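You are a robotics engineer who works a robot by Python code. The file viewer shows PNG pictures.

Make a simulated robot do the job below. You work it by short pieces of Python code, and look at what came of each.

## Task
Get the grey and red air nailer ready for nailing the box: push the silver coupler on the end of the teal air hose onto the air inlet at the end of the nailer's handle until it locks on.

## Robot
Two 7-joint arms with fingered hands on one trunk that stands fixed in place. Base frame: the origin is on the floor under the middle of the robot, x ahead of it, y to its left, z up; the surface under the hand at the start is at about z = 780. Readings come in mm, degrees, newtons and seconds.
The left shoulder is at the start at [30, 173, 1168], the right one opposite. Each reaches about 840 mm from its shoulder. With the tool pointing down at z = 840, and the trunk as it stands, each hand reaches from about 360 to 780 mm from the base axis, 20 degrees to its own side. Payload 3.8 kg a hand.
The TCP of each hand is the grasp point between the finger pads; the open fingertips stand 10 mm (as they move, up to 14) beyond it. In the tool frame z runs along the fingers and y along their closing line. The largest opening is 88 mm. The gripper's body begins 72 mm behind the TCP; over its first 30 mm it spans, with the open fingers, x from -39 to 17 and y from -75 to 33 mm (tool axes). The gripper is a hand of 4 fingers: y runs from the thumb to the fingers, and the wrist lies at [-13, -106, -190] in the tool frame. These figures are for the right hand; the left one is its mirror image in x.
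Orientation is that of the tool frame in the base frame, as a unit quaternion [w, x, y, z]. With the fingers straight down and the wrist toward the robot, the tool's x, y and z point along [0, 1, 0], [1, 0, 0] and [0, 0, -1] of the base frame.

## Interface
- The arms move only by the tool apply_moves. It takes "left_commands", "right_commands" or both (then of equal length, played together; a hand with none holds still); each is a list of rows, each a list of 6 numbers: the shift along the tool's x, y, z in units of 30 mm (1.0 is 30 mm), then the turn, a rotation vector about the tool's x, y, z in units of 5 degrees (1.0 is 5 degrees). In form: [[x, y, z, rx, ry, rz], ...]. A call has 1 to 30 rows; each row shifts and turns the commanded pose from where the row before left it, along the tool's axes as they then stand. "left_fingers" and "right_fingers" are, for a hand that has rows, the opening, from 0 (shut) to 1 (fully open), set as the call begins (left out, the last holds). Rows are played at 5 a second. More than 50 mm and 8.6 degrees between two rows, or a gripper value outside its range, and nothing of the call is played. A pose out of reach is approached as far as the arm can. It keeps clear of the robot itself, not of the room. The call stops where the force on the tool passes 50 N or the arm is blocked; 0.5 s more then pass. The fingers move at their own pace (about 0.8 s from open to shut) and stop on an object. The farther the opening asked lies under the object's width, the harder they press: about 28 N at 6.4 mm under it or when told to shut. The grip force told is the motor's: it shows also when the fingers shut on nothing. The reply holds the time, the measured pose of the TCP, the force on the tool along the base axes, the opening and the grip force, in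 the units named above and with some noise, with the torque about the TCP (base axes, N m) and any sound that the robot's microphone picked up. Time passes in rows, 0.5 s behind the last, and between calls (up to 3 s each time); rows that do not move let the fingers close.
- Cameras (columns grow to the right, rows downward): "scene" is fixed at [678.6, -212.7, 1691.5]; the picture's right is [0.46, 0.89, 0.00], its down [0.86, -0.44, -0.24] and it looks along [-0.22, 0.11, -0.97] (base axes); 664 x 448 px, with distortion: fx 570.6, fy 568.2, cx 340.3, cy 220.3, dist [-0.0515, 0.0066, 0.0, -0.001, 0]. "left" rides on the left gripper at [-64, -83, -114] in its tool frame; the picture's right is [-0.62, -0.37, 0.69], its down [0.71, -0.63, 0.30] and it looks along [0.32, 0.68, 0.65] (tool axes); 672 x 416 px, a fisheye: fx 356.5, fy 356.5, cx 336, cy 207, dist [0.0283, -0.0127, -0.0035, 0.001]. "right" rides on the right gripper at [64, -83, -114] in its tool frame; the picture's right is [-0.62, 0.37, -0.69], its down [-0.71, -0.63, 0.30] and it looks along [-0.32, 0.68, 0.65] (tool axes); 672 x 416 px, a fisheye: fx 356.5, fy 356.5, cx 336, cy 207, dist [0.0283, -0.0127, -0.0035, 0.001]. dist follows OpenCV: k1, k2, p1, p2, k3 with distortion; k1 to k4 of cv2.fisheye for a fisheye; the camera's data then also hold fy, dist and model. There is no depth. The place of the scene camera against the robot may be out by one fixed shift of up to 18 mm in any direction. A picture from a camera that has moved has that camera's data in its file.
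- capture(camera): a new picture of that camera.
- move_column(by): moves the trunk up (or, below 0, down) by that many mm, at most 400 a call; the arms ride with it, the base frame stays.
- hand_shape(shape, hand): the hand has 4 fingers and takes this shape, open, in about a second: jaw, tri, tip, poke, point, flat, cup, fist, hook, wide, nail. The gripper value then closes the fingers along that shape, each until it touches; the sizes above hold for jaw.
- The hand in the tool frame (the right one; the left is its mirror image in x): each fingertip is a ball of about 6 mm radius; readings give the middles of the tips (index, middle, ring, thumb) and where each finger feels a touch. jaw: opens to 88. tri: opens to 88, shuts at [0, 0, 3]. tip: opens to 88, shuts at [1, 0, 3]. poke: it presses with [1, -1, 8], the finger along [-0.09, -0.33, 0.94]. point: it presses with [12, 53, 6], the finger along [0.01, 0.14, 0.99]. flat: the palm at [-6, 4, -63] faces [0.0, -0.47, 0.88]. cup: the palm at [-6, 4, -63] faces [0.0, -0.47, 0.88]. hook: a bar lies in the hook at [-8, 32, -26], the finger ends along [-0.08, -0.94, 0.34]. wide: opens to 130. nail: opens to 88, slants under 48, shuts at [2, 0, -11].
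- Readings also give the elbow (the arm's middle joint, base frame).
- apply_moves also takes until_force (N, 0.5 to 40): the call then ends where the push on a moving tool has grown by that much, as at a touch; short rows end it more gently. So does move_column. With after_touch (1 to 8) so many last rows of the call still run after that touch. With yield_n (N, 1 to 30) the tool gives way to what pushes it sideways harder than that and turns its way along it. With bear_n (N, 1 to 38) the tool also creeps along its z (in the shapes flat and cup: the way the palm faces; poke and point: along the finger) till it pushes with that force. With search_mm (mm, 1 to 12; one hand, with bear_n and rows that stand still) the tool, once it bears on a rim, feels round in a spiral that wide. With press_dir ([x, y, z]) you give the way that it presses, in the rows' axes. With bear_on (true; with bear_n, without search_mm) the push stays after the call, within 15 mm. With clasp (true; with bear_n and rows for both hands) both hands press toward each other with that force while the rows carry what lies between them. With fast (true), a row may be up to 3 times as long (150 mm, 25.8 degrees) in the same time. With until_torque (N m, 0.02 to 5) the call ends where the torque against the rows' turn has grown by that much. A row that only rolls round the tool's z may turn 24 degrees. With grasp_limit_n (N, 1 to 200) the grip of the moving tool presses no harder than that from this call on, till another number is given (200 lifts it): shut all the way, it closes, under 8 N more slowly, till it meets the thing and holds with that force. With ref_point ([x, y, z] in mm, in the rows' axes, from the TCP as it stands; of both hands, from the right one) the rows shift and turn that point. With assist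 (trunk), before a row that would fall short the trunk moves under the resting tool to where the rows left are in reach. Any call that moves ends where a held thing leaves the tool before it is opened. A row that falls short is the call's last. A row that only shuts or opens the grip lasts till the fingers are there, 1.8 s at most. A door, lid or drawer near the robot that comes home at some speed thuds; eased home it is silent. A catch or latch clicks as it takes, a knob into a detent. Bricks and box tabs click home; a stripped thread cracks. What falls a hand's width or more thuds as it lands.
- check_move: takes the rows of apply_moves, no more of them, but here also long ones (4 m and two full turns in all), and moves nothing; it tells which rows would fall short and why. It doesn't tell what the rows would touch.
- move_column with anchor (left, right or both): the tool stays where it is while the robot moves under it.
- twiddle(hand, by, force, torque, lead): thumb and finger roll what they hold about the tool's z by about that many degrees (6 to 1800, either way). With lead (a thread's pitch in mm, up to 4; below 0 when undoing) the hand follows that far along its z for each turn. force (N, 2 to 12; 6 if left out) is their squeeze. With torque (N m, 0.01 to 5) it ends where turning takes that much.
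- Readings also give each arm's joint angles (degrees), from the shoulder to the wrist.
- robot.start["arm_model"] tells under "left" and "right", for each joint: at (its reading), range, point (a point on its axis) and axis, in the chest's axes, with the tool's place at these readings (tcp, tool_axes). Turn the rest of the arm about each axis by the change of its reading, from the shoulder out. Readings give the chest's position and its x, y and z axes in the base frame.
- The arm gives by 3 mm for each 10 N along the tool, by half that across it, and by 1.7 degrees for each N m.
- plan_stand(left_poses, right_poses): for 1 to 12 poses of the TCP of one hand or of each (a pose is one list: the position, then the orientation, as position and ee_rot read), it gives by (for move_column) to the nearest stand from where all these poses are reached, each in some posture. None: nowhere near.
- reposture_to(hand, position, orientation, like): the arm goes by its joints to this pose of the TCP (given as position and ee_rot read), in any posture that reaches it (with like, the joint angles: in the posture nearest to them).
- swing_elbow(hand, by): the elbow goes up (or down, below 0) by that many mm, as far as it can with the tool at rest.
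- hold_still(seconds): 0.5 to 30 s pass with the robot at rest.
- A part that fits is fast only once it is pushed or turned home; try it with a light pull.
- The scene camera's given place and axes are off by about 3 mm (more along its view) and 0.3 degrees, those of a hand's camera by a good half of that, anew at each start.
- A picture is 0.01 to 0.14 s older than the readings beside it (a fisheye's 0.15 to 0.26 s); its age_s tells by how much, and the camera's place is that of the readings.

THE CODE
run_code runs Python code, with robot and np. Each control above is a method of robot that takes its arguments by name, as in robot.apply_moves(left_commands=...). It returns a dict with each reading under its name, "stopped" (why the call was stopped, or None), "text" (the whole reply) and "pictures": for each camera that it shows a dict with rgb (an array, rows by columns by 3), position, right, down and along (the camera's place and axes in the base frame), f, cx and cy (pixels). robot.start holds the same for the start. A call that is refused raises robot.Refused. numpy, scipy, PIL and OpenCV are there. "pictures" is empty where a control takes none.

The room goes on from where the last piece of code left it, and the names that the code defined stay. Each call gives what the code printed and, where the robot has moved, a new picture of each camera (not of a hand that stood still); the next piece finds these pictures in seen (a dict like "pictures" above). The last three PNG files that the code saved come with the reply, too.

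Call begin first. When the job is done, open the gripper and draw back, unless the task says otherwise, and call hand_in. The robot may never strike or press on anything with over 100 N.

Request:
begin()

```text
The code runs in /workdir/runs/start0.
time: 0.0
left_position: [428.5, 20.1, 1126.6]
left_ee_rot: [0.0, 0.707, 0.707, 0.0]
left_wrist_force: [-0.4, -0.1, -0.4]
left_torque: [0.01, 0.03, 0.03]
left_gripper_width: 87.4
left_gripper_force: 0.0
left_shape: jaw
left_fingertips: [[-4.0, 48.9, 2.1], [8.8, 50.7, 3.3], [23.2, 50.0, 0.7], [0.2, -50.2, 1.0]]
left_joint angles: [-35.1, 16.8, -3.7, 123.6, -69.4, 34.8, 82.8]
left_elbow: [134.7, 210.7, 1474.2]
right_position: [439.0, -400.7, 1039.4]
right_ee_rot: [0.0, 0.707, 0.707, -0.001]
right_wrist_force: [1.3, 0.7, 0.4]
right_torque: [0.0, -0.02, 0.01]
right_gripper_width: 87.6
right_gripper_force: 0.1
right_shape: jaw
right_fingertips: [[6.1, 49.4, 1.8], [-9.0, 50.1, 3.2], [-23.3, 50.1, -0.5], [-0.1, -49.9, 0.9]]
right_joint angles: [40.6, 14.5, 7.7, 115.6, 25.2, 10.0, -63.9]
right_elbow: [121.6, -342.8, 1427.6]
trunk travel left (down, up): [-175.0, 415.0]
chest position: [1.0, 0.4, 1167.9]
chest axes: [[1.0, -0.0002, -0.0002], [0.0002, 1.0, 0.0001], [0.0002, -0.0001, 1.0]]
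at 0 s; pictures: scene, right, left
```

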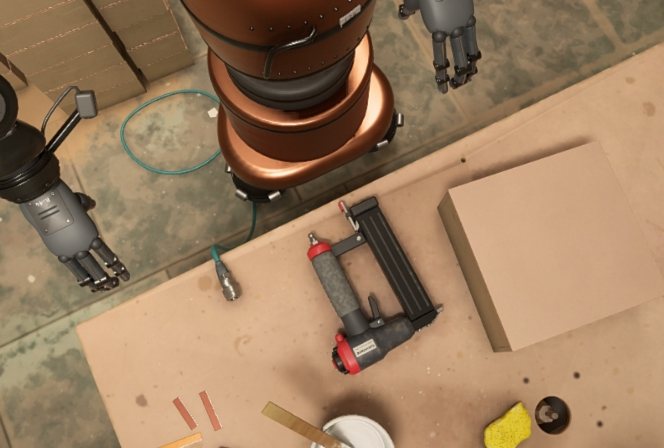

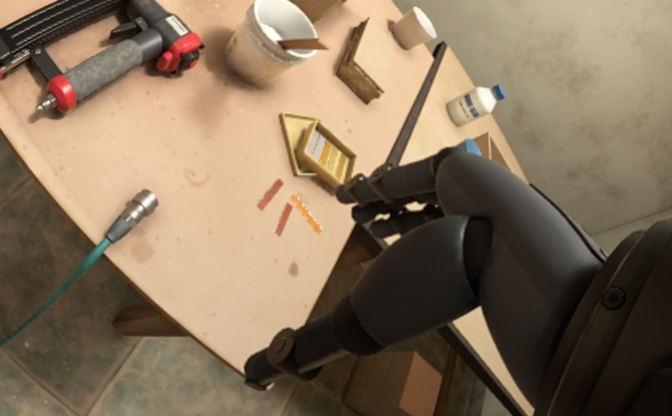

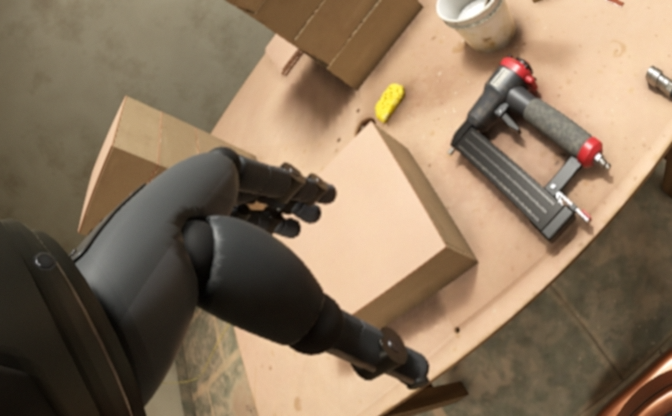

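```python
import numpy as np, cv2
from PIL import Image
print(robot.start.keys())
for k,v in robot.start['pictures'].items():
    print(k,{a:(b if a!='rgb' else b.shape) for a,b in v.items()})
print(robot.start['arm_model'])
def crop(p,box,s,name):
    im=Image.fromarray(p['rgb']).crop(box)
    im=im.resize((int(im.width*s),int(im.height*s)),Image.BICUBIC); im.save(name)
P=robot.start['pictures']
crop(P['scene'],(190,180,460,390),4,'a.png')
crop(P['right'],(0,0,260,280),4,'b.png')
crop(P['left'],(430,30,672,260),4,'c.png')
```

```text
dict_keys(['stopped', 'text', 'time', 'left_position', 'left_ee_rot', 'left_wrist_force', 'left_torque', 'left_gripper_width', 'left_gripper_force', 'left_shape', 'left_fingertips', 'left_joint angles', 'left_elbow', 'right_position', 'right_ee_rot', 'right_wrist_force', 'right_torque', 'right_gripper_width', 'right_gripper_force', 'right_shape', 'right_fingertips', 'right_joint angles', 'right_elbow', 'trunk travel left (down, up)', 'chest position', 'chest axes', 'pictures', 'arm_model'])
scene {'position': array([ 678.6, -212.7, 1691.5]), 'right': array([0.4554, 0.8903, 0.    ]), 'down': array([ 0.8635, -0.4417, -0.2433]), 'along': array([-0.2166,  0.1108, -0.97  ]), 'f': 570.6, 'cx': 340.3, 'cy': 220.3, 'fy': 568.2, 'dist': array([-0.0515,  0.0066,  0.    , -0.001 ,  0.    ]), 'model': 'radial', 'age_s': 0.032, 'rgb': (448, 664, 3)}
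right {'position': array([ 356.8, -335.2, 1154.7]), 'right': array([ 0.3667, -0.6192,  0.6944]), 'down': array([-0.6299, -0.7145, -0.3044]), 'along': array([ 0.6846, -0.3257, -0.6521]), 'f': 356.5, 'cx': 336.0, 'cy': 207.0, 'fy': 356.5, 'dist': array([ 0.0283, -0.0127, -0.0035,  0.001 ]), 'model': 'fisheye', 'age_s': 0.177, 'rgb': (416, 672, 3)}
left {'position': array([ 344.1,  -42.1, 1241.4]), 'right': array([-0.3695, -0.6197, -0.6924]), 'down': array([-0.6296,  0.715 , -0.3038]), 'along': array([ 0.6834,  0.3236, -0.6543]), 'f': 356.5, 'cx': 336.0, 'cy': 207.0, 'fy': 356.5, 'dist': array([ 0.0283, -0.0127, -0.0035,  0.001 ]), 'model': 'fisheye', 'age_s': 0.215, 'rgb': (416, 672, 3)}
{'left': {'at': [-35.11, 16.83, -3.71, 123.55, -69.4, 34.78, 82.79], 'range': [[-129.0, 129.0], [-84.0, 118.0], [-147.0, 147.0], [2.0, 147.0], [-164.0, 164.0], [-115.0, 115.0], [-172.0, 172.0]], 'point': [[29.8, 119.3, -148.3], [29.7, 173.6, 0.3], [52.6, 190.2, 92.7], [135.1, 208.9, 305.0], [210.7, 149.0, 272.9], [322.3, 34.4, 148.9], [364.4, 34.4, 93.0]], 'axis': [[-0.0002, 0.343, 0.9394], [0.5752, 0.7684, -0.2805], [-0.2367, -0.1719, -0.9563], [0.5233, 0.8067, -0.2745], [-0.5514, 0.5662, 0.6127], [0.7923, 0.1253, 0.5972], [-0.602, 0.0002, 0.7986]], 'slides': [False, False, False, False, False, False, False], 'tcp': [428.2, 21.7, -40.9], 'tool_axes': [[0.0002, 1.0, -0.0001], [1.0, -0.0002, 0.0002], [0.0002, -0.0001, -1.0]]}, 'right': {'at': [40.6, 14.49, 7.73, 115.6, 25.19, 10.01, -63.87], 'range': [[-129.0, 129.0], [-84.0, 118.0], [-147.0, 147.0], [2.0, 147.0], [-164.0, 164.0], [-115.0, 115.0], [-172.0, 172.0]], 'point': [[29.8, -119.1, -148.3], [29.7, -173.3, 0.3], [48.1, -220.2, 82.9], [119.9, -344.1, 260.9], [200.8, -380.7, 211.4], [333.1, -412.3, 61.6], [375.2, -412.3, 5.7]], 'axis':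 [[0.0002, 0.3428, -0.9394], [0.6508, 0.7132, 0.2604], [0.1898, -0.4849, 0.8537], [0.546, 0.7748, 0.3187], [0.6539, -0.1563, -0.7403], [0.717, 0.4403, 0.5404], [0.602, -0.0002, -0.7985]], 'slides': [False, False, False, False, False, False, False], 'tcp': [439.0, -399.8, -128.2], 'tool_axes': [[0.0001, 1.0, -0.0002], [1.0, -0.0001, 0.0002], [0.0002, -0.0001, -1.0]]}}
at 0 s; pictures: a.png, b.png, c.png
```

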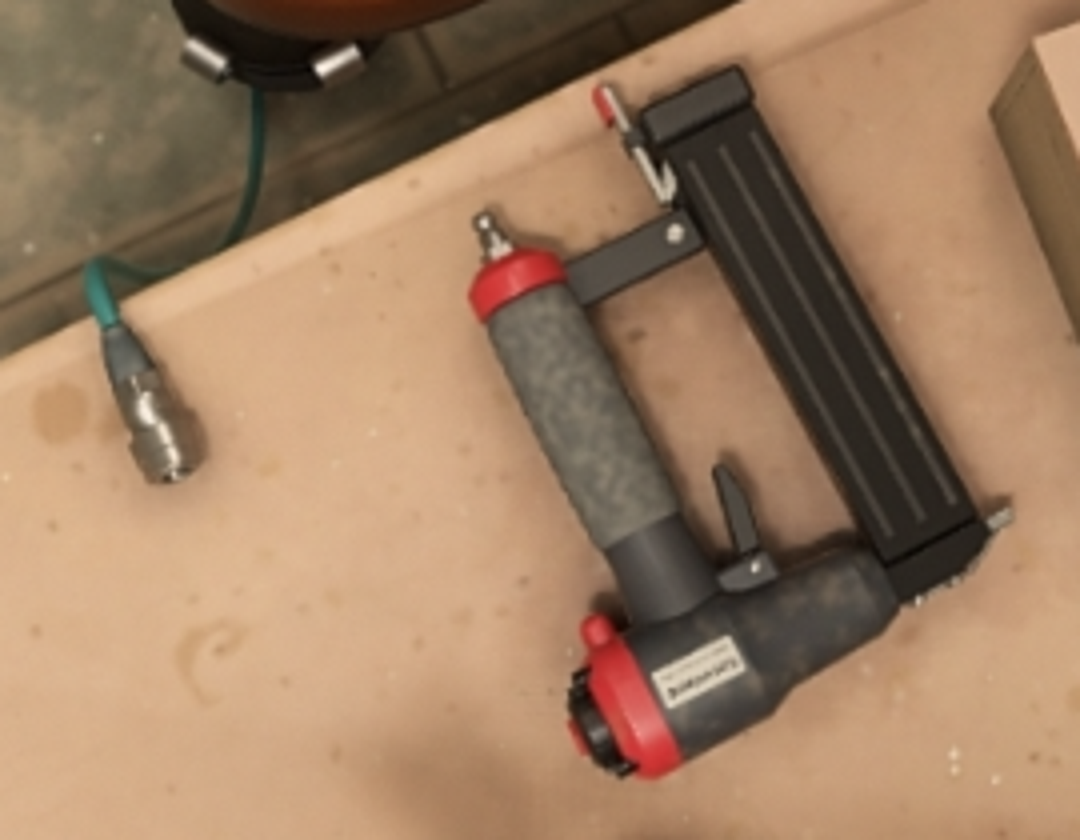

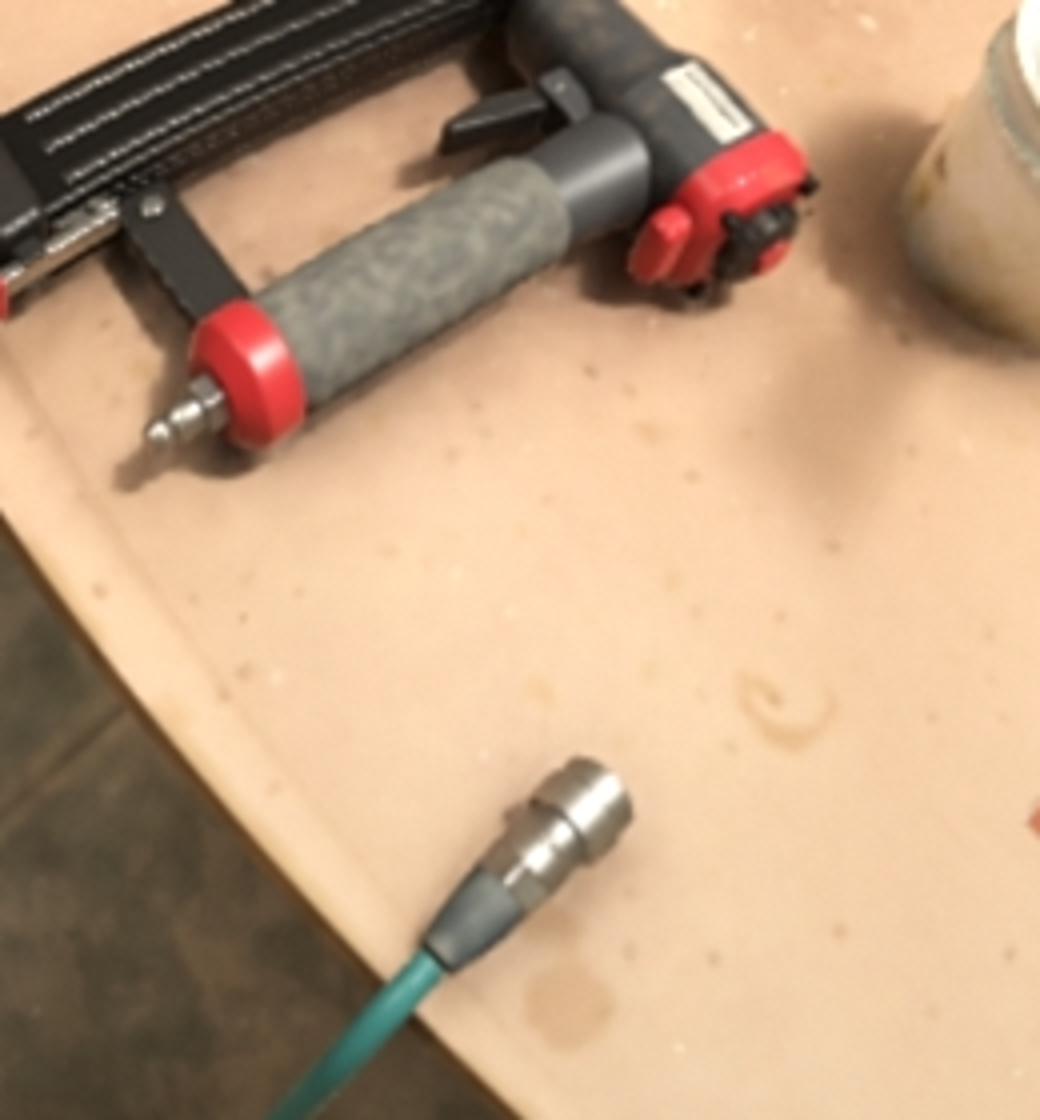

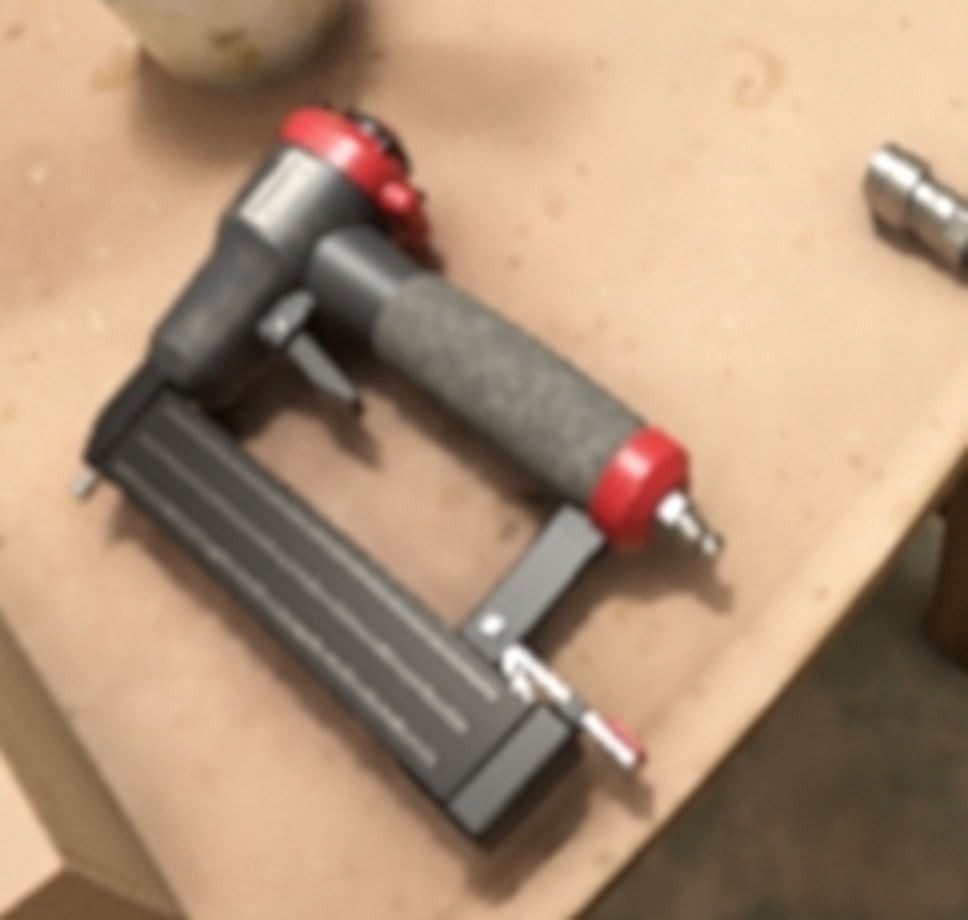

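```python
from scipy.spatial.transform import Rotation as Rot
def K(p): return np.array([[p['f'],0,p['cx']],[0,p['fy'],p['cy']],[0,0,1]])
def camR(p): return np.stack([p['right'],p['down'],p['along']],1)
def ray(p,uv):
    pt=np.array([[uv]],float)
    if p['model']=='fisheye': n=cv2.fisheye.undistortPoints(pt,K(p),np.array(p['dist'],float).reshape(4,1))[0,0]
    else: n=cv2.undistortPoints(pt,K(p),np.array(p['dist'],float))[0,0]
    d=camR(p)@np.array([n[0],n[1],1.]); return np.array(p['position'],float),d/np.linalg.norm(d)
def proj(p,X):
    X=np.atleast_2d(np.array(X,float)); c=(X-p['position'])@camR(p)
    if p['model']=='fisheye':
        r=np.hypot(c[:,0],c[:,1]); th=np.arctan2(r,c[:,2]); k=p['dist']
        td=th*(1+k[0]*th**2+k[1]*th**4+k[2]*th**6+k[3]*th**8)
        return np.stack([p['f']*td*c[:,0]/r+p['cx'],p['fy']*td*c[:,1]/r+p['cy']],1)
    return cv2.projectPoints(c,np.zeros(3),np.zeros(3),K(p),np.array(p['dist'],float))[0][:,0]
def onz(p,uv,z):
    o,d=ray(p,uv); return o+d*(z-o[2])/d[2]
def tri(obs):
    A=np.zeros((3,3));b=np.zeros(3);R=[]
    for p,uv in obs:
        o,d=ray(p,uv);M=np.eye(3)-np.outer(d,d);A+=M;b+=M@o;R.append((o,M))
    X=np.linalg.solve(A,b); return X,[round(float(np.linalg.norm(M@(X-o))),1) for o,M in R]
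np.set_printoptions(precision=2,suppress=True,linewidth=150)
S0,R0,L0=P['scene'],P['right'],P['left']
def cs(x,y,box,s): return (box[0]+(x+.5)/s-.5,box[1]+(y+.5)/s-.5)
a=lambda x,y:cs(x,y,(190,180),4); b=lambda x,y:cs(x,y,(0,0),4); c=lambda x,y:cs(x,y,(430,30),4)
print('tip',tri([(S0,a(483,220)),(R0,b(155,436)),(L0,c(712,546))]),tri([(R0,b(155,436)),(L0,c(712,546))]))
print('base',tri([(S0,a(503,255)),(R0,b(215,403)),(L0,c(668,507))]),tri([(R0,b(215,403)),(L0,c(668,507))]))
print('screw',tri([(S0,a(676,233)),(R0,b(152,206)),(L0,c(491,624))]),tri([(R0,b(152,206)),(L0,c(491,624))]))
print('label',tri([(S0,a(700,671)),(R0,b(707,101)),(L0,c(280,188))]),tri([(R0,b(707,101)),(L0,c(280,188))]))
print('stain',tri([(S0,a(225,645)),(R0,b(770,695)),(L0,c(742,55))]))
print('coupler front',tri([(S0,a(175,474)),(R0,b(600,785)),(L0,c(876,178))]))
print('coupler back',tri([(S0,a(112,328)),(R0,b(438,960))]))
for uv in [(77,324),(300,215),(660,43)]: print('edge',onz(S0,uv,780))
for uv in [(448,190),(598,142),(512,350)]: print('box',onz(S0,uv,880))
print(tri([(S0,(448,190)),(L0,(477,262))]),tri([(S0,(512,350)),(L0,(372,122))]))
```

```text
tip (array([ 486.1 , -166.87,  813.4 ]), [4.5, 4.6, 2.7]) (array([ 490.94, -167.21,  805.01]), [0.4, 0.4])
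base (array([ 503.84, -167.55,  815.18]), [6.1, 6.3, 3.4]) (array([ 510.73, -168.41,  803.95]), [0.2, 0.2])
screw (array([ 525.05, -102.14,  811.8 ]), [4.8, 4.9, 2.3]) (array([ 530.52, -101.77,  803.64]), [0.2, 0.2])
label (array([ 678.26, -173.02,  845.46]), [2.9, 3.8, 2.4]) (array([ 685.76, -173.38,  838.76]), [0.2, 0.2])
stain (array([ 585.82, -328.78,  804.89]), [2.7, 4.2, 4.3])
coupler front (array([ 520.4 , -314.87,  806.5 ]), [3.8, 3.7, 4.2])
coupler back (array([ 455.77, -316.74,  813.53]), [3.6, 3.6])
edge [ 436.43 -559.53  780.  ]
edge [ 436.7  -163.69  780.  ]
edge [442.63 565.87 780.  ]
box [528.87  44.14 880.  ]
box [567.   289.91 880.  ]
box [773.74   8.25 880.  ]
(array([519.64,  43.38, 841.02]), [12.8, 12.8]) (array([772.22,   4.34, 892.21]), [0.6, 0.6])
at 0 s; pictures: none, as the robot has not moved
```

```python
last=robot.start
def q2R(q): return Rot.from_quat([q[1],q[2],q[3],q[0]]).as_matrix()
def R2q(R):
    q=Rot.from_matrix(R).as_quat(); return [float(q[3]),float(q[0]),float(q[1]),float(q[2])]
def pose(h,r=None):
    r=r or last; return np.array(r[h+'_position'],float),q2R(r[h+'_ee_rot'])
def Rz(d): return Rot.from_euler('z',d,degrees=True).as_matrix()
def Ry(d): return Rot.from_euler('y',d,degrees=True).as_matrix()
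def Rx(d): return Rot.from_euler('x',d,degrees=True).as_matrix()
RD=np.array([[0,1,0],[1,0,0],[0,0,-1.]]).T
def rows(p0,R0,p1,R1,mm=25,deg=6,n=None):
    rv=Rot.from_matrix(R0.T@R1).as_rotvec(degrees=True)
    if n is None: n=int(max(1,np.ceil(np.linalg.norm(p1-p0)/mm),np.ceil(np.linalg.norm(rv)/deg)))
    out=[];R=R0.copy();dR=Rot.from_rotvec(rv/n,degrees=True).as_matrix()
    for i in range(n):
        out.append([float(x) for x in np.r_[R.T@((p1-p0)/n)/30,rv/n/5]]);R=R@dR
    return out
def show(r,hs=('left','right')):
    print('t',r['time'],'stopped:',r['stopped'])
    for h in hs:
        if h+'_position' not in r: continue
        print(h,r[h+'_position'],r[h+'_ee_rot'],'F',r[h+'_wrist_force'],'T',r[h+'_torque'],'w',r[h+'_gripper_width'],'g',r[h+'_gripper_force'],'q',r.get(h+'_joint angles'),'el',r.get(h+'_elbow'))
RR=Rz(90)@RD; RL=Rz(-90)@RD
print(RR,RL)
p,R=pose('right'); rr=rows(p,R,np.array([490,-316,900.]),RR)
p,R=pose('left'); rl=rows(p,R,np.array([570,-140,950.]),RL)
print(len(rr),len(rl))
print(robot.check_move(right_commands=rr)['text'])
print(robot.check_move(left_commands=rl)['text'])
print(robot.plan_stand(left_poses=[[570,-168,805]+R2q(RL)],right_poses=[[490,-316,795]+R2q(RR),[440,-167,805]+R2q(RR)])['text'])
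```

```text
[[-1.  0.  0.]
 [ 0.  1.  0.]
 [ 0.  0. -1.]] [[ 1.  0.  0.]
 [ 0. -1.  0.]
 [ 0.  0. -1.]]
16 15
every row is in reach
right fingertips at the last pose, as now bent (base frame): [[486.0, -266.0, 899.0], [500.0, -265.0, 898.0], [514.0, -265.0, 901.0], [490.0, -365.0, 899.0]]
every row is in reach
left fingertips at the last pose, as now bent (base frame): [[565.0, -187.0, 948.0], [579.0, -189.0, 947.0], [593.0, -189.0, 950.0], [570.0, -88.0, 949.0]]
by: None
at 0 s; pictures: scene
```

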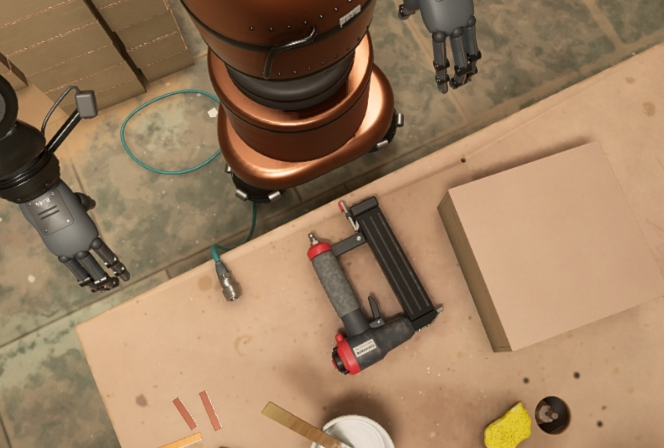

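```python
for nm,kw in [('L',dict(left_poses=[[570,-168,805]+R2q(RL)])),('R1',dict(right_poses=[[490,-316,795]+R2q(RR)])),('R2',dict(right_poses=[[440,-167,805]+R2q(RR)])),('R3',dict(right_poses=[[480,-167,805]+R2q(RR)]))]:
    print(nm,robot.plan_stand(**kw)['text'])
def chk(h,*poses):
    p,R=pose(h);rr=[]
    for p1,R1 in poses:
        p1=np.array(p1,float);rr+=rows(p,R,p1,R1,mm=48,deg=8.4);p,R=p1,R1
    print(len(rr),robot.check_move(**{h+'_commands':rr})['text'])
chk('left',([570,-140,950],RL),([570,-168,805],RL))
chk('right',([490,-316,900],RR),([490,-316,795],RR),([440,-167,805],RR),([480,-167,805],RR))
```

```text
L by: None
R1 by: -100.0
R2 by: 0.0
R3 by: 0.0
15 every row is in reach
left fingertips at the last pose, as now bent (base frame): [[565.0, -215.0, 803.0], [579.0, -216.0, 802.0], [593.0, -216.0, 805.0], [570.0, -116.0, 804.0]]
19 every row is in reach
right fingertips at the last pose, as now bent (base frame): [[476.0, -117.0, 803.0], [490.0, -116.0, 802.0], [504.0, -116.0, 805.0], [481.0, -216.0, 804.0]]
at 0 s; pictures: scene
```

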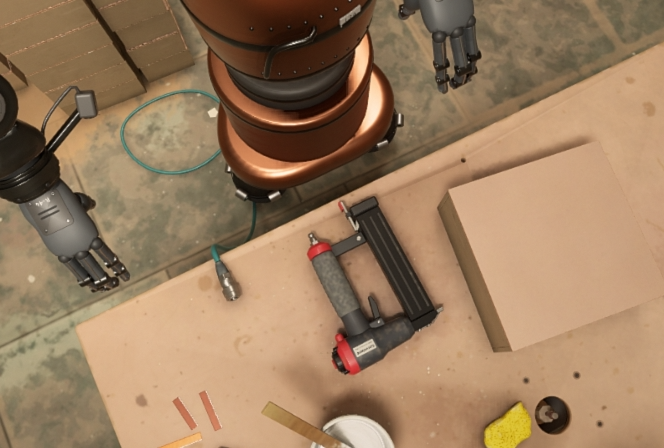

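```python
CMD={h:pose(h) for h in ('left','right')}
def go(h,p1,R1=None,mm=25,deg=6,n=None,fing=None,still=0,frm=None,quiet=False,**kw):
    global last
    p0,R0_=frm if frm is not None else CMD[h]
    p1=np.array(p1,float); R1=R0_ if R1 is None else R1
    rr=rows(p0,R0_,p1,R1,mm,deg,n)+[[0]*6]*still
    a={h+'_commands':rr}
    if fing is not None: a[h+'_fingers']=fing
    r=robot.apply_moves(**a,**kw); last=r
    CMD[h]=(p1,R1) if not r['stopped'] else pose(h,r)
    if not quiet: show(r,(h,))
    return r
r=go('right',[490,-316,900],RR,still=1)
print(r['text']); print(r['pictures'].keys())
```

```text
t 3.8 stopped: None
right [489.4, -314.2, 899.4] [0.0, -0.001, 1.0, 0.004] F [-0.2, -0.7, -0.2] T [0.0, 0.01, 0.03] w 87.6 g 0.0 q [41.6, 55.9, 22.6, 73.3, -3.7, 61.2, -115.2] el [252.6, -397.5, 1250.5]
time: 3.8
left_position: [428.4, 20.3, 1126.8]
left_ee_rot: [0.0, 0.707, 0.707, 0.0]
left_wrist_force: [0.1, 0.1, -0.6]
left_torque: [0.0, 0.02, 0.0]
left_gripper_width: 87.4
left_gripper_force: 0.1
left_shape: jaw
left_fingertips: [[-4.0, 48.9, 2.1], [8.8, 50.7, 3.3], [23.2, 50.0, 0.7], [0.2, -50.2, 1.0]]
left_joint angles: [-35.1, 16.8, -3.7, 123.5, -69.3, 34.8, 82.7]
left_elbow: [134.7, 210.7, 1474.2]
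right_position: [489.4, -314.2, 899.4]
right_ee_rot: [0.0, -0.001, 1.0, 0.004]
right_wrist_force: [-0.2, -0.7, -0.2]
right_torque: [0.0, 0.01, 0.03]
right_gripper_width: 87.6
right_gripper_force: 0.0
right_shape: jaw
right_fingertips: [[6.1, 49.4, 1.8], [-9.0, 50.1, 3.2], [-23.3, 50.1, -0.5], [-0.1, -49.9, 0.9]]
right_joint angles: [41.6, 55.9, 22.6, 73.3, -3.7, 61.2, -115.2]
right_elbow: [252.6, -397.5, 1250.5]
right joints allow a turn about the tool's z of: [360.0, -90.0]
trunk travel left (down, up): [-175.0, 415.0]
chest position: [0.8, 0.3, 1167.9]
chest axes: [[1.0, 0.0, -0.0001], [0.0, 1.0, 0.0001], [0.0001, -0.0001, 1.0]]
dict_keys([])
at 4 s; pictures: scene, right
```

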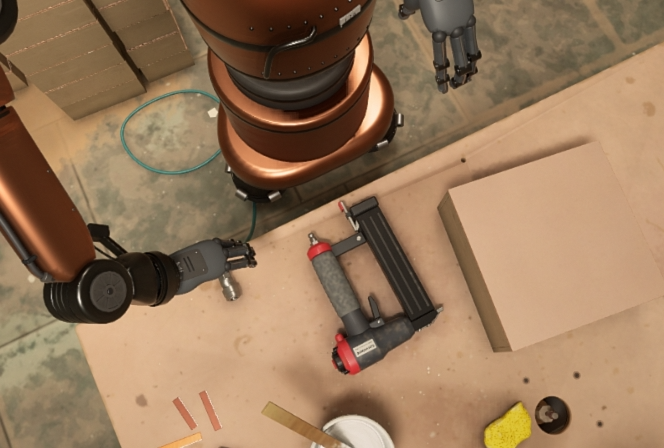

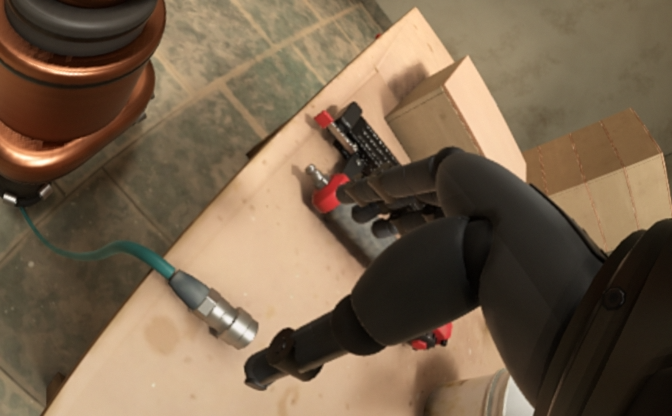

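```python
V={}
V['r1']=seen['right']; V['s1']=seen['scene']
def cap(c):
    r=robot.capture(camera=c); return r['pictures'][c]
r=robot.move_column(by=-130,anchor='right'); last=r; show(r); print(r['chest position'])
CMD={h:pose(h) for h in ('left','right')}
r=go('right',[500,-310,850],RR,still=2)
V['r2']=cap('right')
crop(V['r2'],(100,150,380,400),4,'a.png')
crop(V['r1'],(130,230,290,370),6,'b.png')
```

```text
t 6.4 stopped: None
left [429.0, 21.6, 998.2] [0.0, 0.707, 0.707, 0.0] F [-0.4, 0.4, 0.4] T [0.01, -0.01, 0.0] w 87.4 g 0.1 q [-35.2, 17.0, -4.0, 123.6, -69.7, 34.5, 83.1] el [135.4, 204.1, 1344.3]
right [491.2, -314.2, 900.0] [0.0, 0.0, 1.0, 0.002] F [-0.4, 0.1, 0.4] T [0.03, -0.01, 0.0] w 87.6 g 0.0 q [39.1, 42.2, 24.6, 74.4, 0.0, 71.9, -109.5] el [224.6, -380.7, 1196.7]
[0.4, 0.3, 1039.0]
t 7.5 stopped: None
right [499.1, -311.3, 850.6] [0.001, 0.0, 1.0, -0.003] F [0.5, 0.0, -0.1] T [-0.02, 0.02, -0.01] w 87.6 g 0.1 q [38.7, 47.9, 23.3, 73.6, -1.7, 67.2, -111.0] el [242.5, -382.2, 1169.8]
at 7 s; pictures: scene, right, left, a.png, b.png
```

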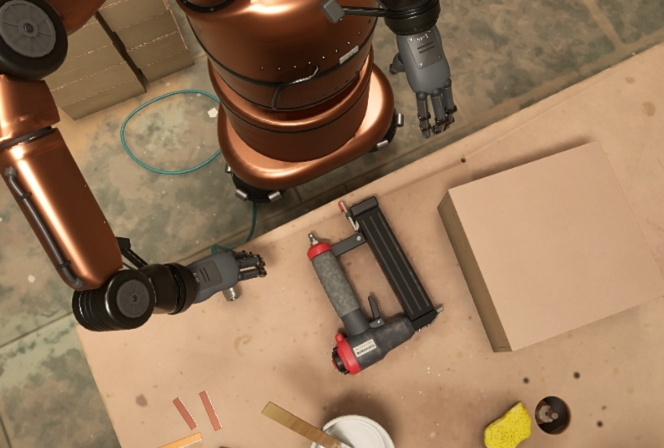

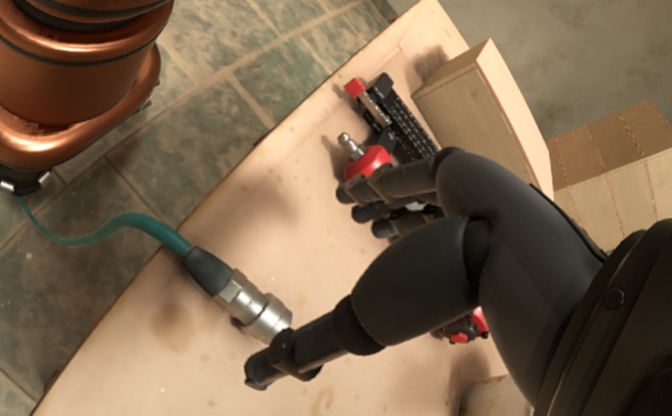

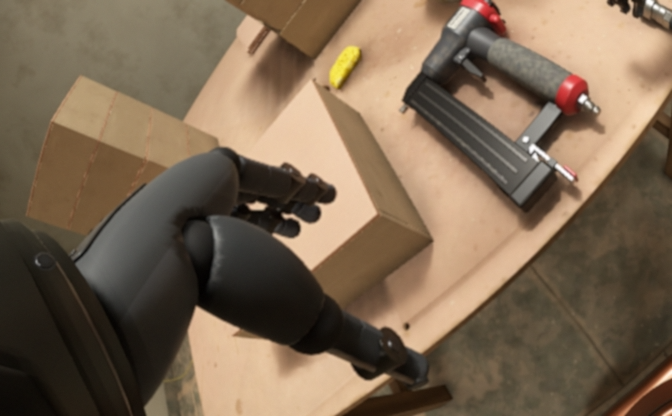

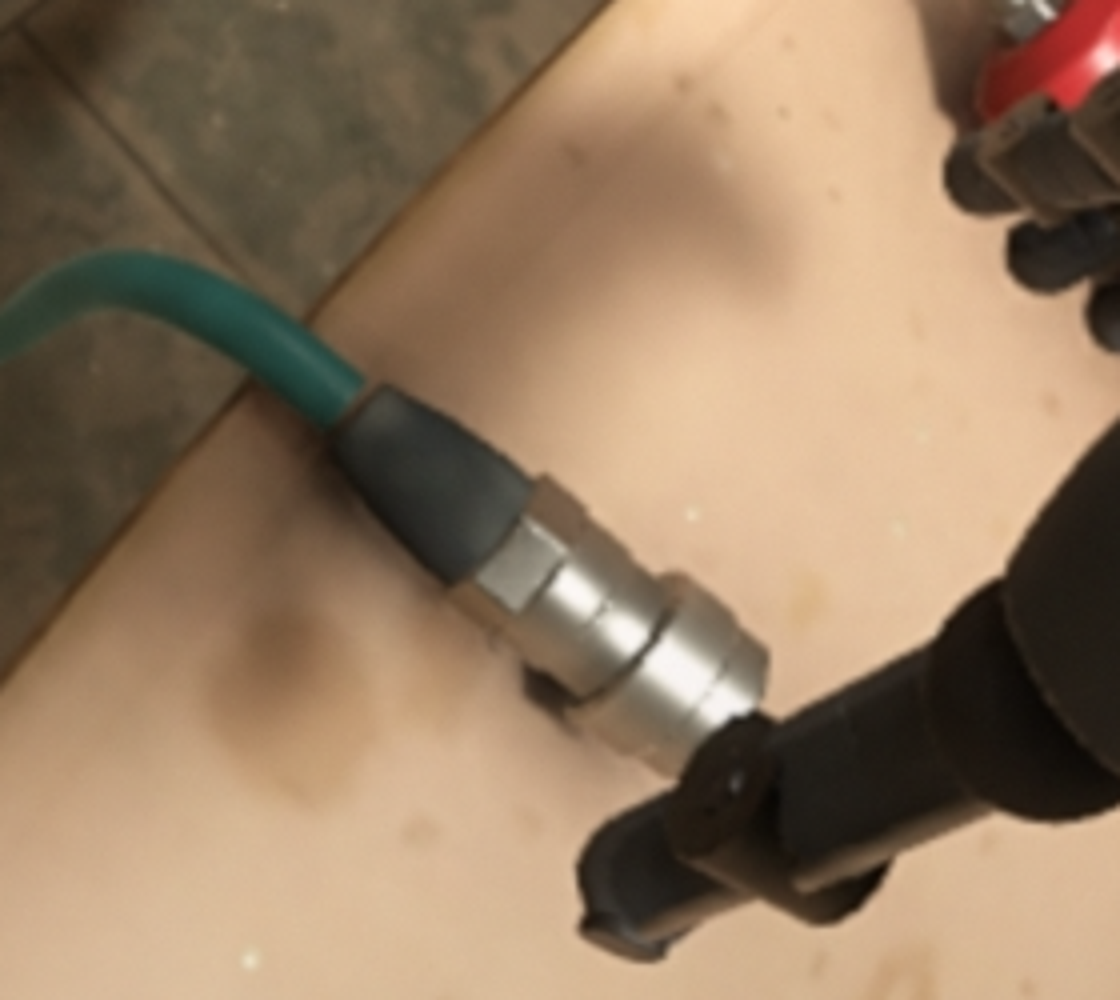

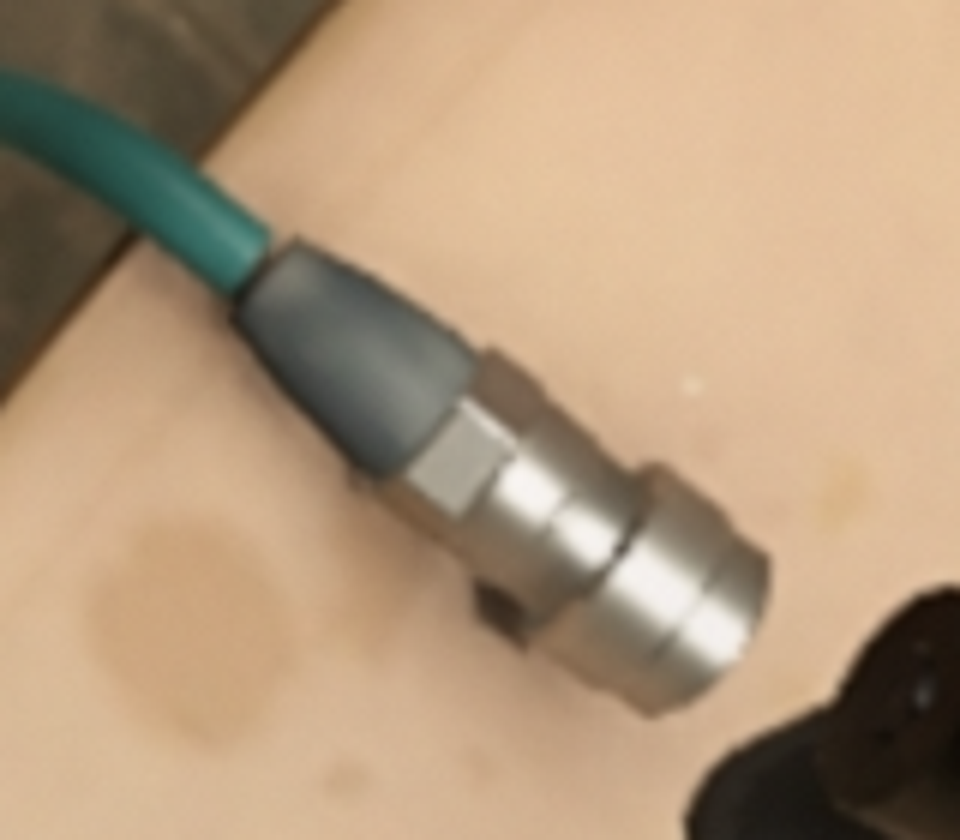

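```python
V['l1']=seen['left']
r=go('right',[550,-245,870],RR,still=2); V['r3']=cap('right')
r=go('right',[490,-180,870],RR,still=2); V['r4']=cap('right')
from PIL import ImageDraw
def ortho(p,o,u,v,ur,vr,s=8,grid=10,lab=True):
    o,u,v=[np.array(x,float) for x in (o,u,v)]
    U=np.linspace(ur[0],ur[1],int(abs(ur[1]-ur[0])*s)+1);W=np.linspace(vr[0],vr[1],int(abs(vr[1]-vr[0])*s)+1)
    UU,WW=np.meshgrid(U,W);X=o+UU.reshape(-1,1)*u+WW.reshape(-1,1)*v
    if p['model']=='fisheye': uv=proj(p,X)
    else:
        c=(X-p['position'])@camR(p);x=c[:,0]/c[:,2];y=c[:,1]/c[:,2];r2=x*x+y*y;k=p['dist']
        f=1+k[0]*r2+k[1]*r2**2
        uv=np.stack([p['f']*(x*f+2*k[2]*x*y+k[3]*(r2+2*x*x))+p['cx'],p['fy']*(y*f+k[2]*(r2+2*y*y)+2*k[3]*x*y)+p['cy']],1)
    im=cv2.remap(p['rgb'],uv[:,0].reshape(UU.shape).astype('f4'),uv[:,1].reshape(UU.shape).astype('f4'),cv2.INTER_CUBIC)
    im=Image.fromarray(im);d=ImageDraw.Draw(im,'RGBA')
    if grid:
        for g in np.arange(np.ceil(min(ur)/grid)*grid,max(ur)+.1,grid):
            x=abs(g-ur[0])*s;d.line([(x,0),(x,im.height)],fill=(0,0,255,70));d.text((x+2,2),'%g'%g,fill=(0,0,160,255))
        for g in np.arange(np.ceil(min(vr)/grid)*grid,max(vr)+.1,grid):
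            y=abs(g-vr[0])*s;d.line([(0,y),(im.width,y)],fill=(0,0,255,70));d.text((2,y+2),'%g'%g,fill=(0,0,160,255))
    return im
def top(p,z,xr,yr,s=8,grid=10): return ortho(p,[0,0,z],[1,0,0],[0,1,0],xr,(yr[1],yr[0]),s,grid)
def stack(ims,name,cols=1):
    w=max(i.width for i in ims);h=max(i.height for i in ims);n=-(-len(ims)//cols)
    o=Image.new('RGB',(w*cols,h*n))
    for k,i in enumerate(ims): o.paste(i,((k%cols)*w,(k//cols)*h))
    o.save(name)
stack([top(V[k],794,(440,545),(-345,-290),6) for k in ('r1','r2','r3')]+[top(R0,794,(440,545),(-345,-290),6),top(L0,794,(440,545),(-345,-290),6),top(S0,794,(440,545),(-345,-290),6)],'a.png',2)
stack([top(V[k],804,(475,560),(-195,-140),7) for k in ('r1','r3','r4','l1')]+[top(R0,804,(475,560),(-195,-140),7),top(L0,804,(475,560),(-195,-140),7)],'b.png',2)
```

```text
t 8.8 stopped: None
right [549.0, -245.2, 869.9] [0.001, 0.0, 1.0, -0.003] F [0.2, -0.1, 0.4] T [-0.02, 0.01, 0.01] w 87.6 g 0.0 q [28.7, 52.5, 23.3, 65.1, -2.2, 68.7, -102.5] el [282.8, -349.1, 1157.6]
t 10.0 stopped: None
right [489.7, -179.9, 870.1] [0.002, 0.0, 1.0, -0.003] F [-0.2, 0.1, 0.6] T [0.01, 0.01, 0.0] w 87.6 g 0.0 q [28.9, 42.2, 25.3, 91.1, -0.3, 52.1, -99.2] el [246.0, -346.5, 1211.2]
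at 10 s; pictures: scene, right, a.png, b.png
```

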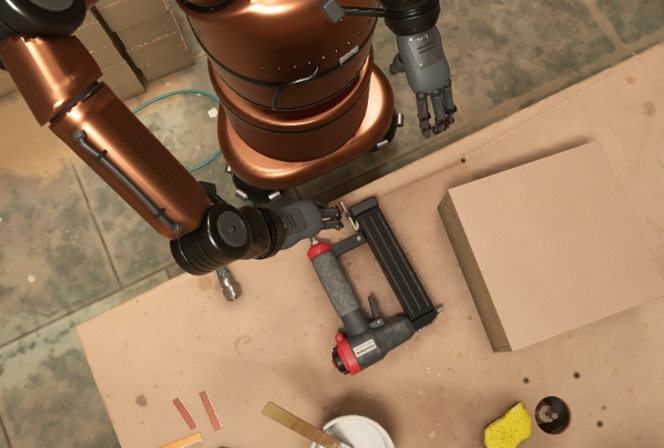

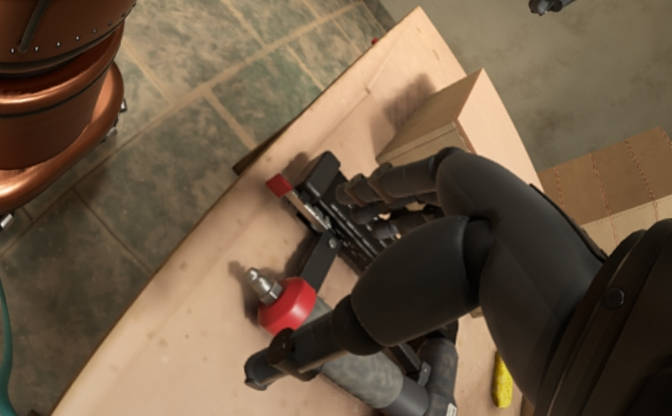

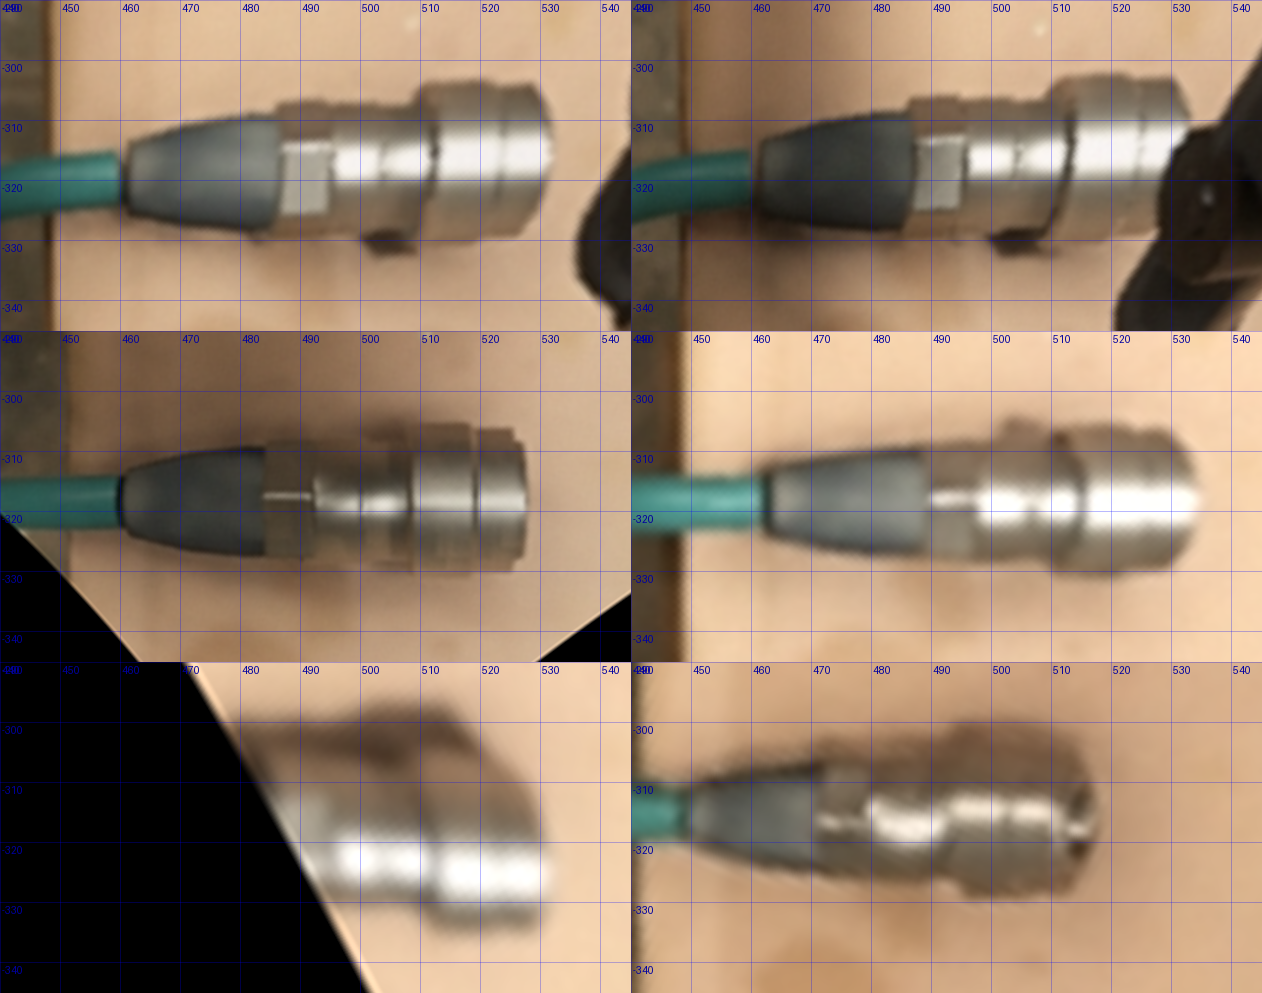

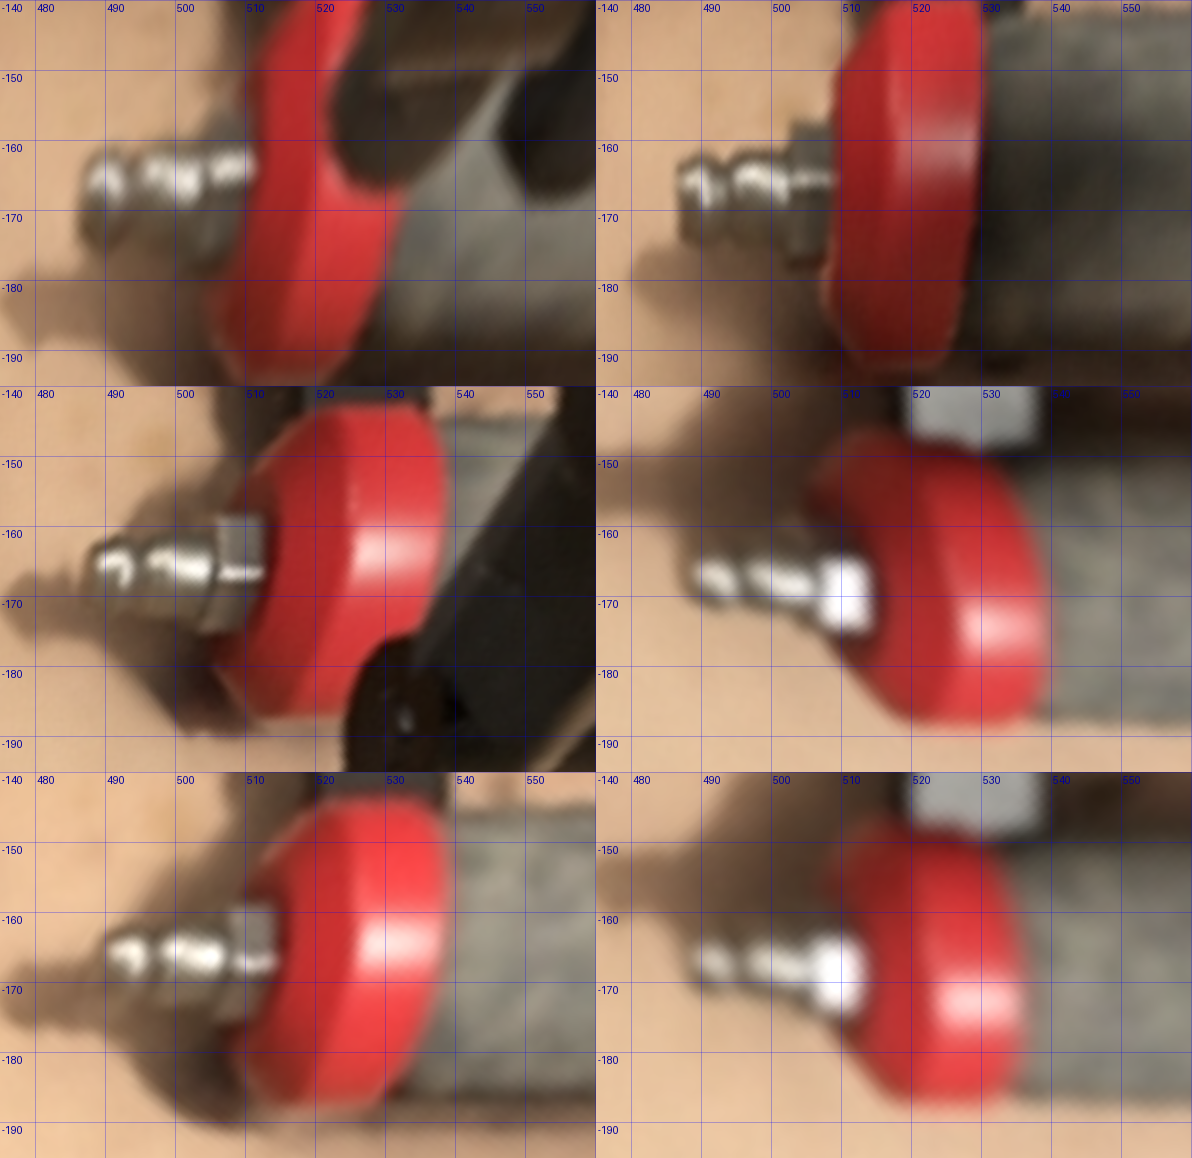

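```python
r=go('right',[490,-318,880],RR,still=1)
r=go('left',[520,-110,960],RL,still=1)
r=go('left',[575,-150,900],RL,still=2); V['l2']=cap('left')
stack([top(V[k],806,(470,730),(-240,-30),2.6,20) for k in ('r3','l1','l2')]+[top(R0,806,(470,730),(-240,-30),2.6,20)],'a.png',2)
```

```text
t 11.8 stopped: None
right [489.5, -318.2, 880.1] [0.001, 0.0, 1.0, -0.002] F [-0.4, 0.1, -0.8] T [-0.01, 0.0, -0.01] w 87.6 g 0.1 q [39.8, 43.9, 24.4, 75.1, -1.1, 69.7, -110.5] el [227.8, -382.9, 1187.9]
t 15.3 stopped: None
left [519.3, -110.2, 959.2] [0.001, 1.0, -0.002, -0.002] F [-0.1, 0.6, -0.3] T [-0.01, 0.03, 0.05] w 87.4 g 0.1 q [4.1, 62.0, 51.3, 71.7, -34.4, 55.8, -47.6] el [325.9, 210.8, 1166.1]
t 16.5 stopped: None
left [572.6, -150.0, 898.4] [0.0, 1.0, -0.001, -0.003] F [0.2, 0.7, 0.1] T [0.0, -0.01, 0.05] w 87.4 g 0.0 q [-5.7, 78.3, 48.5, 44.7, -35.4, 62.0, -56.7] el [348.5, 132.1, 1098.1]
at 17 s; pictures: scene, right, left, a.png
```

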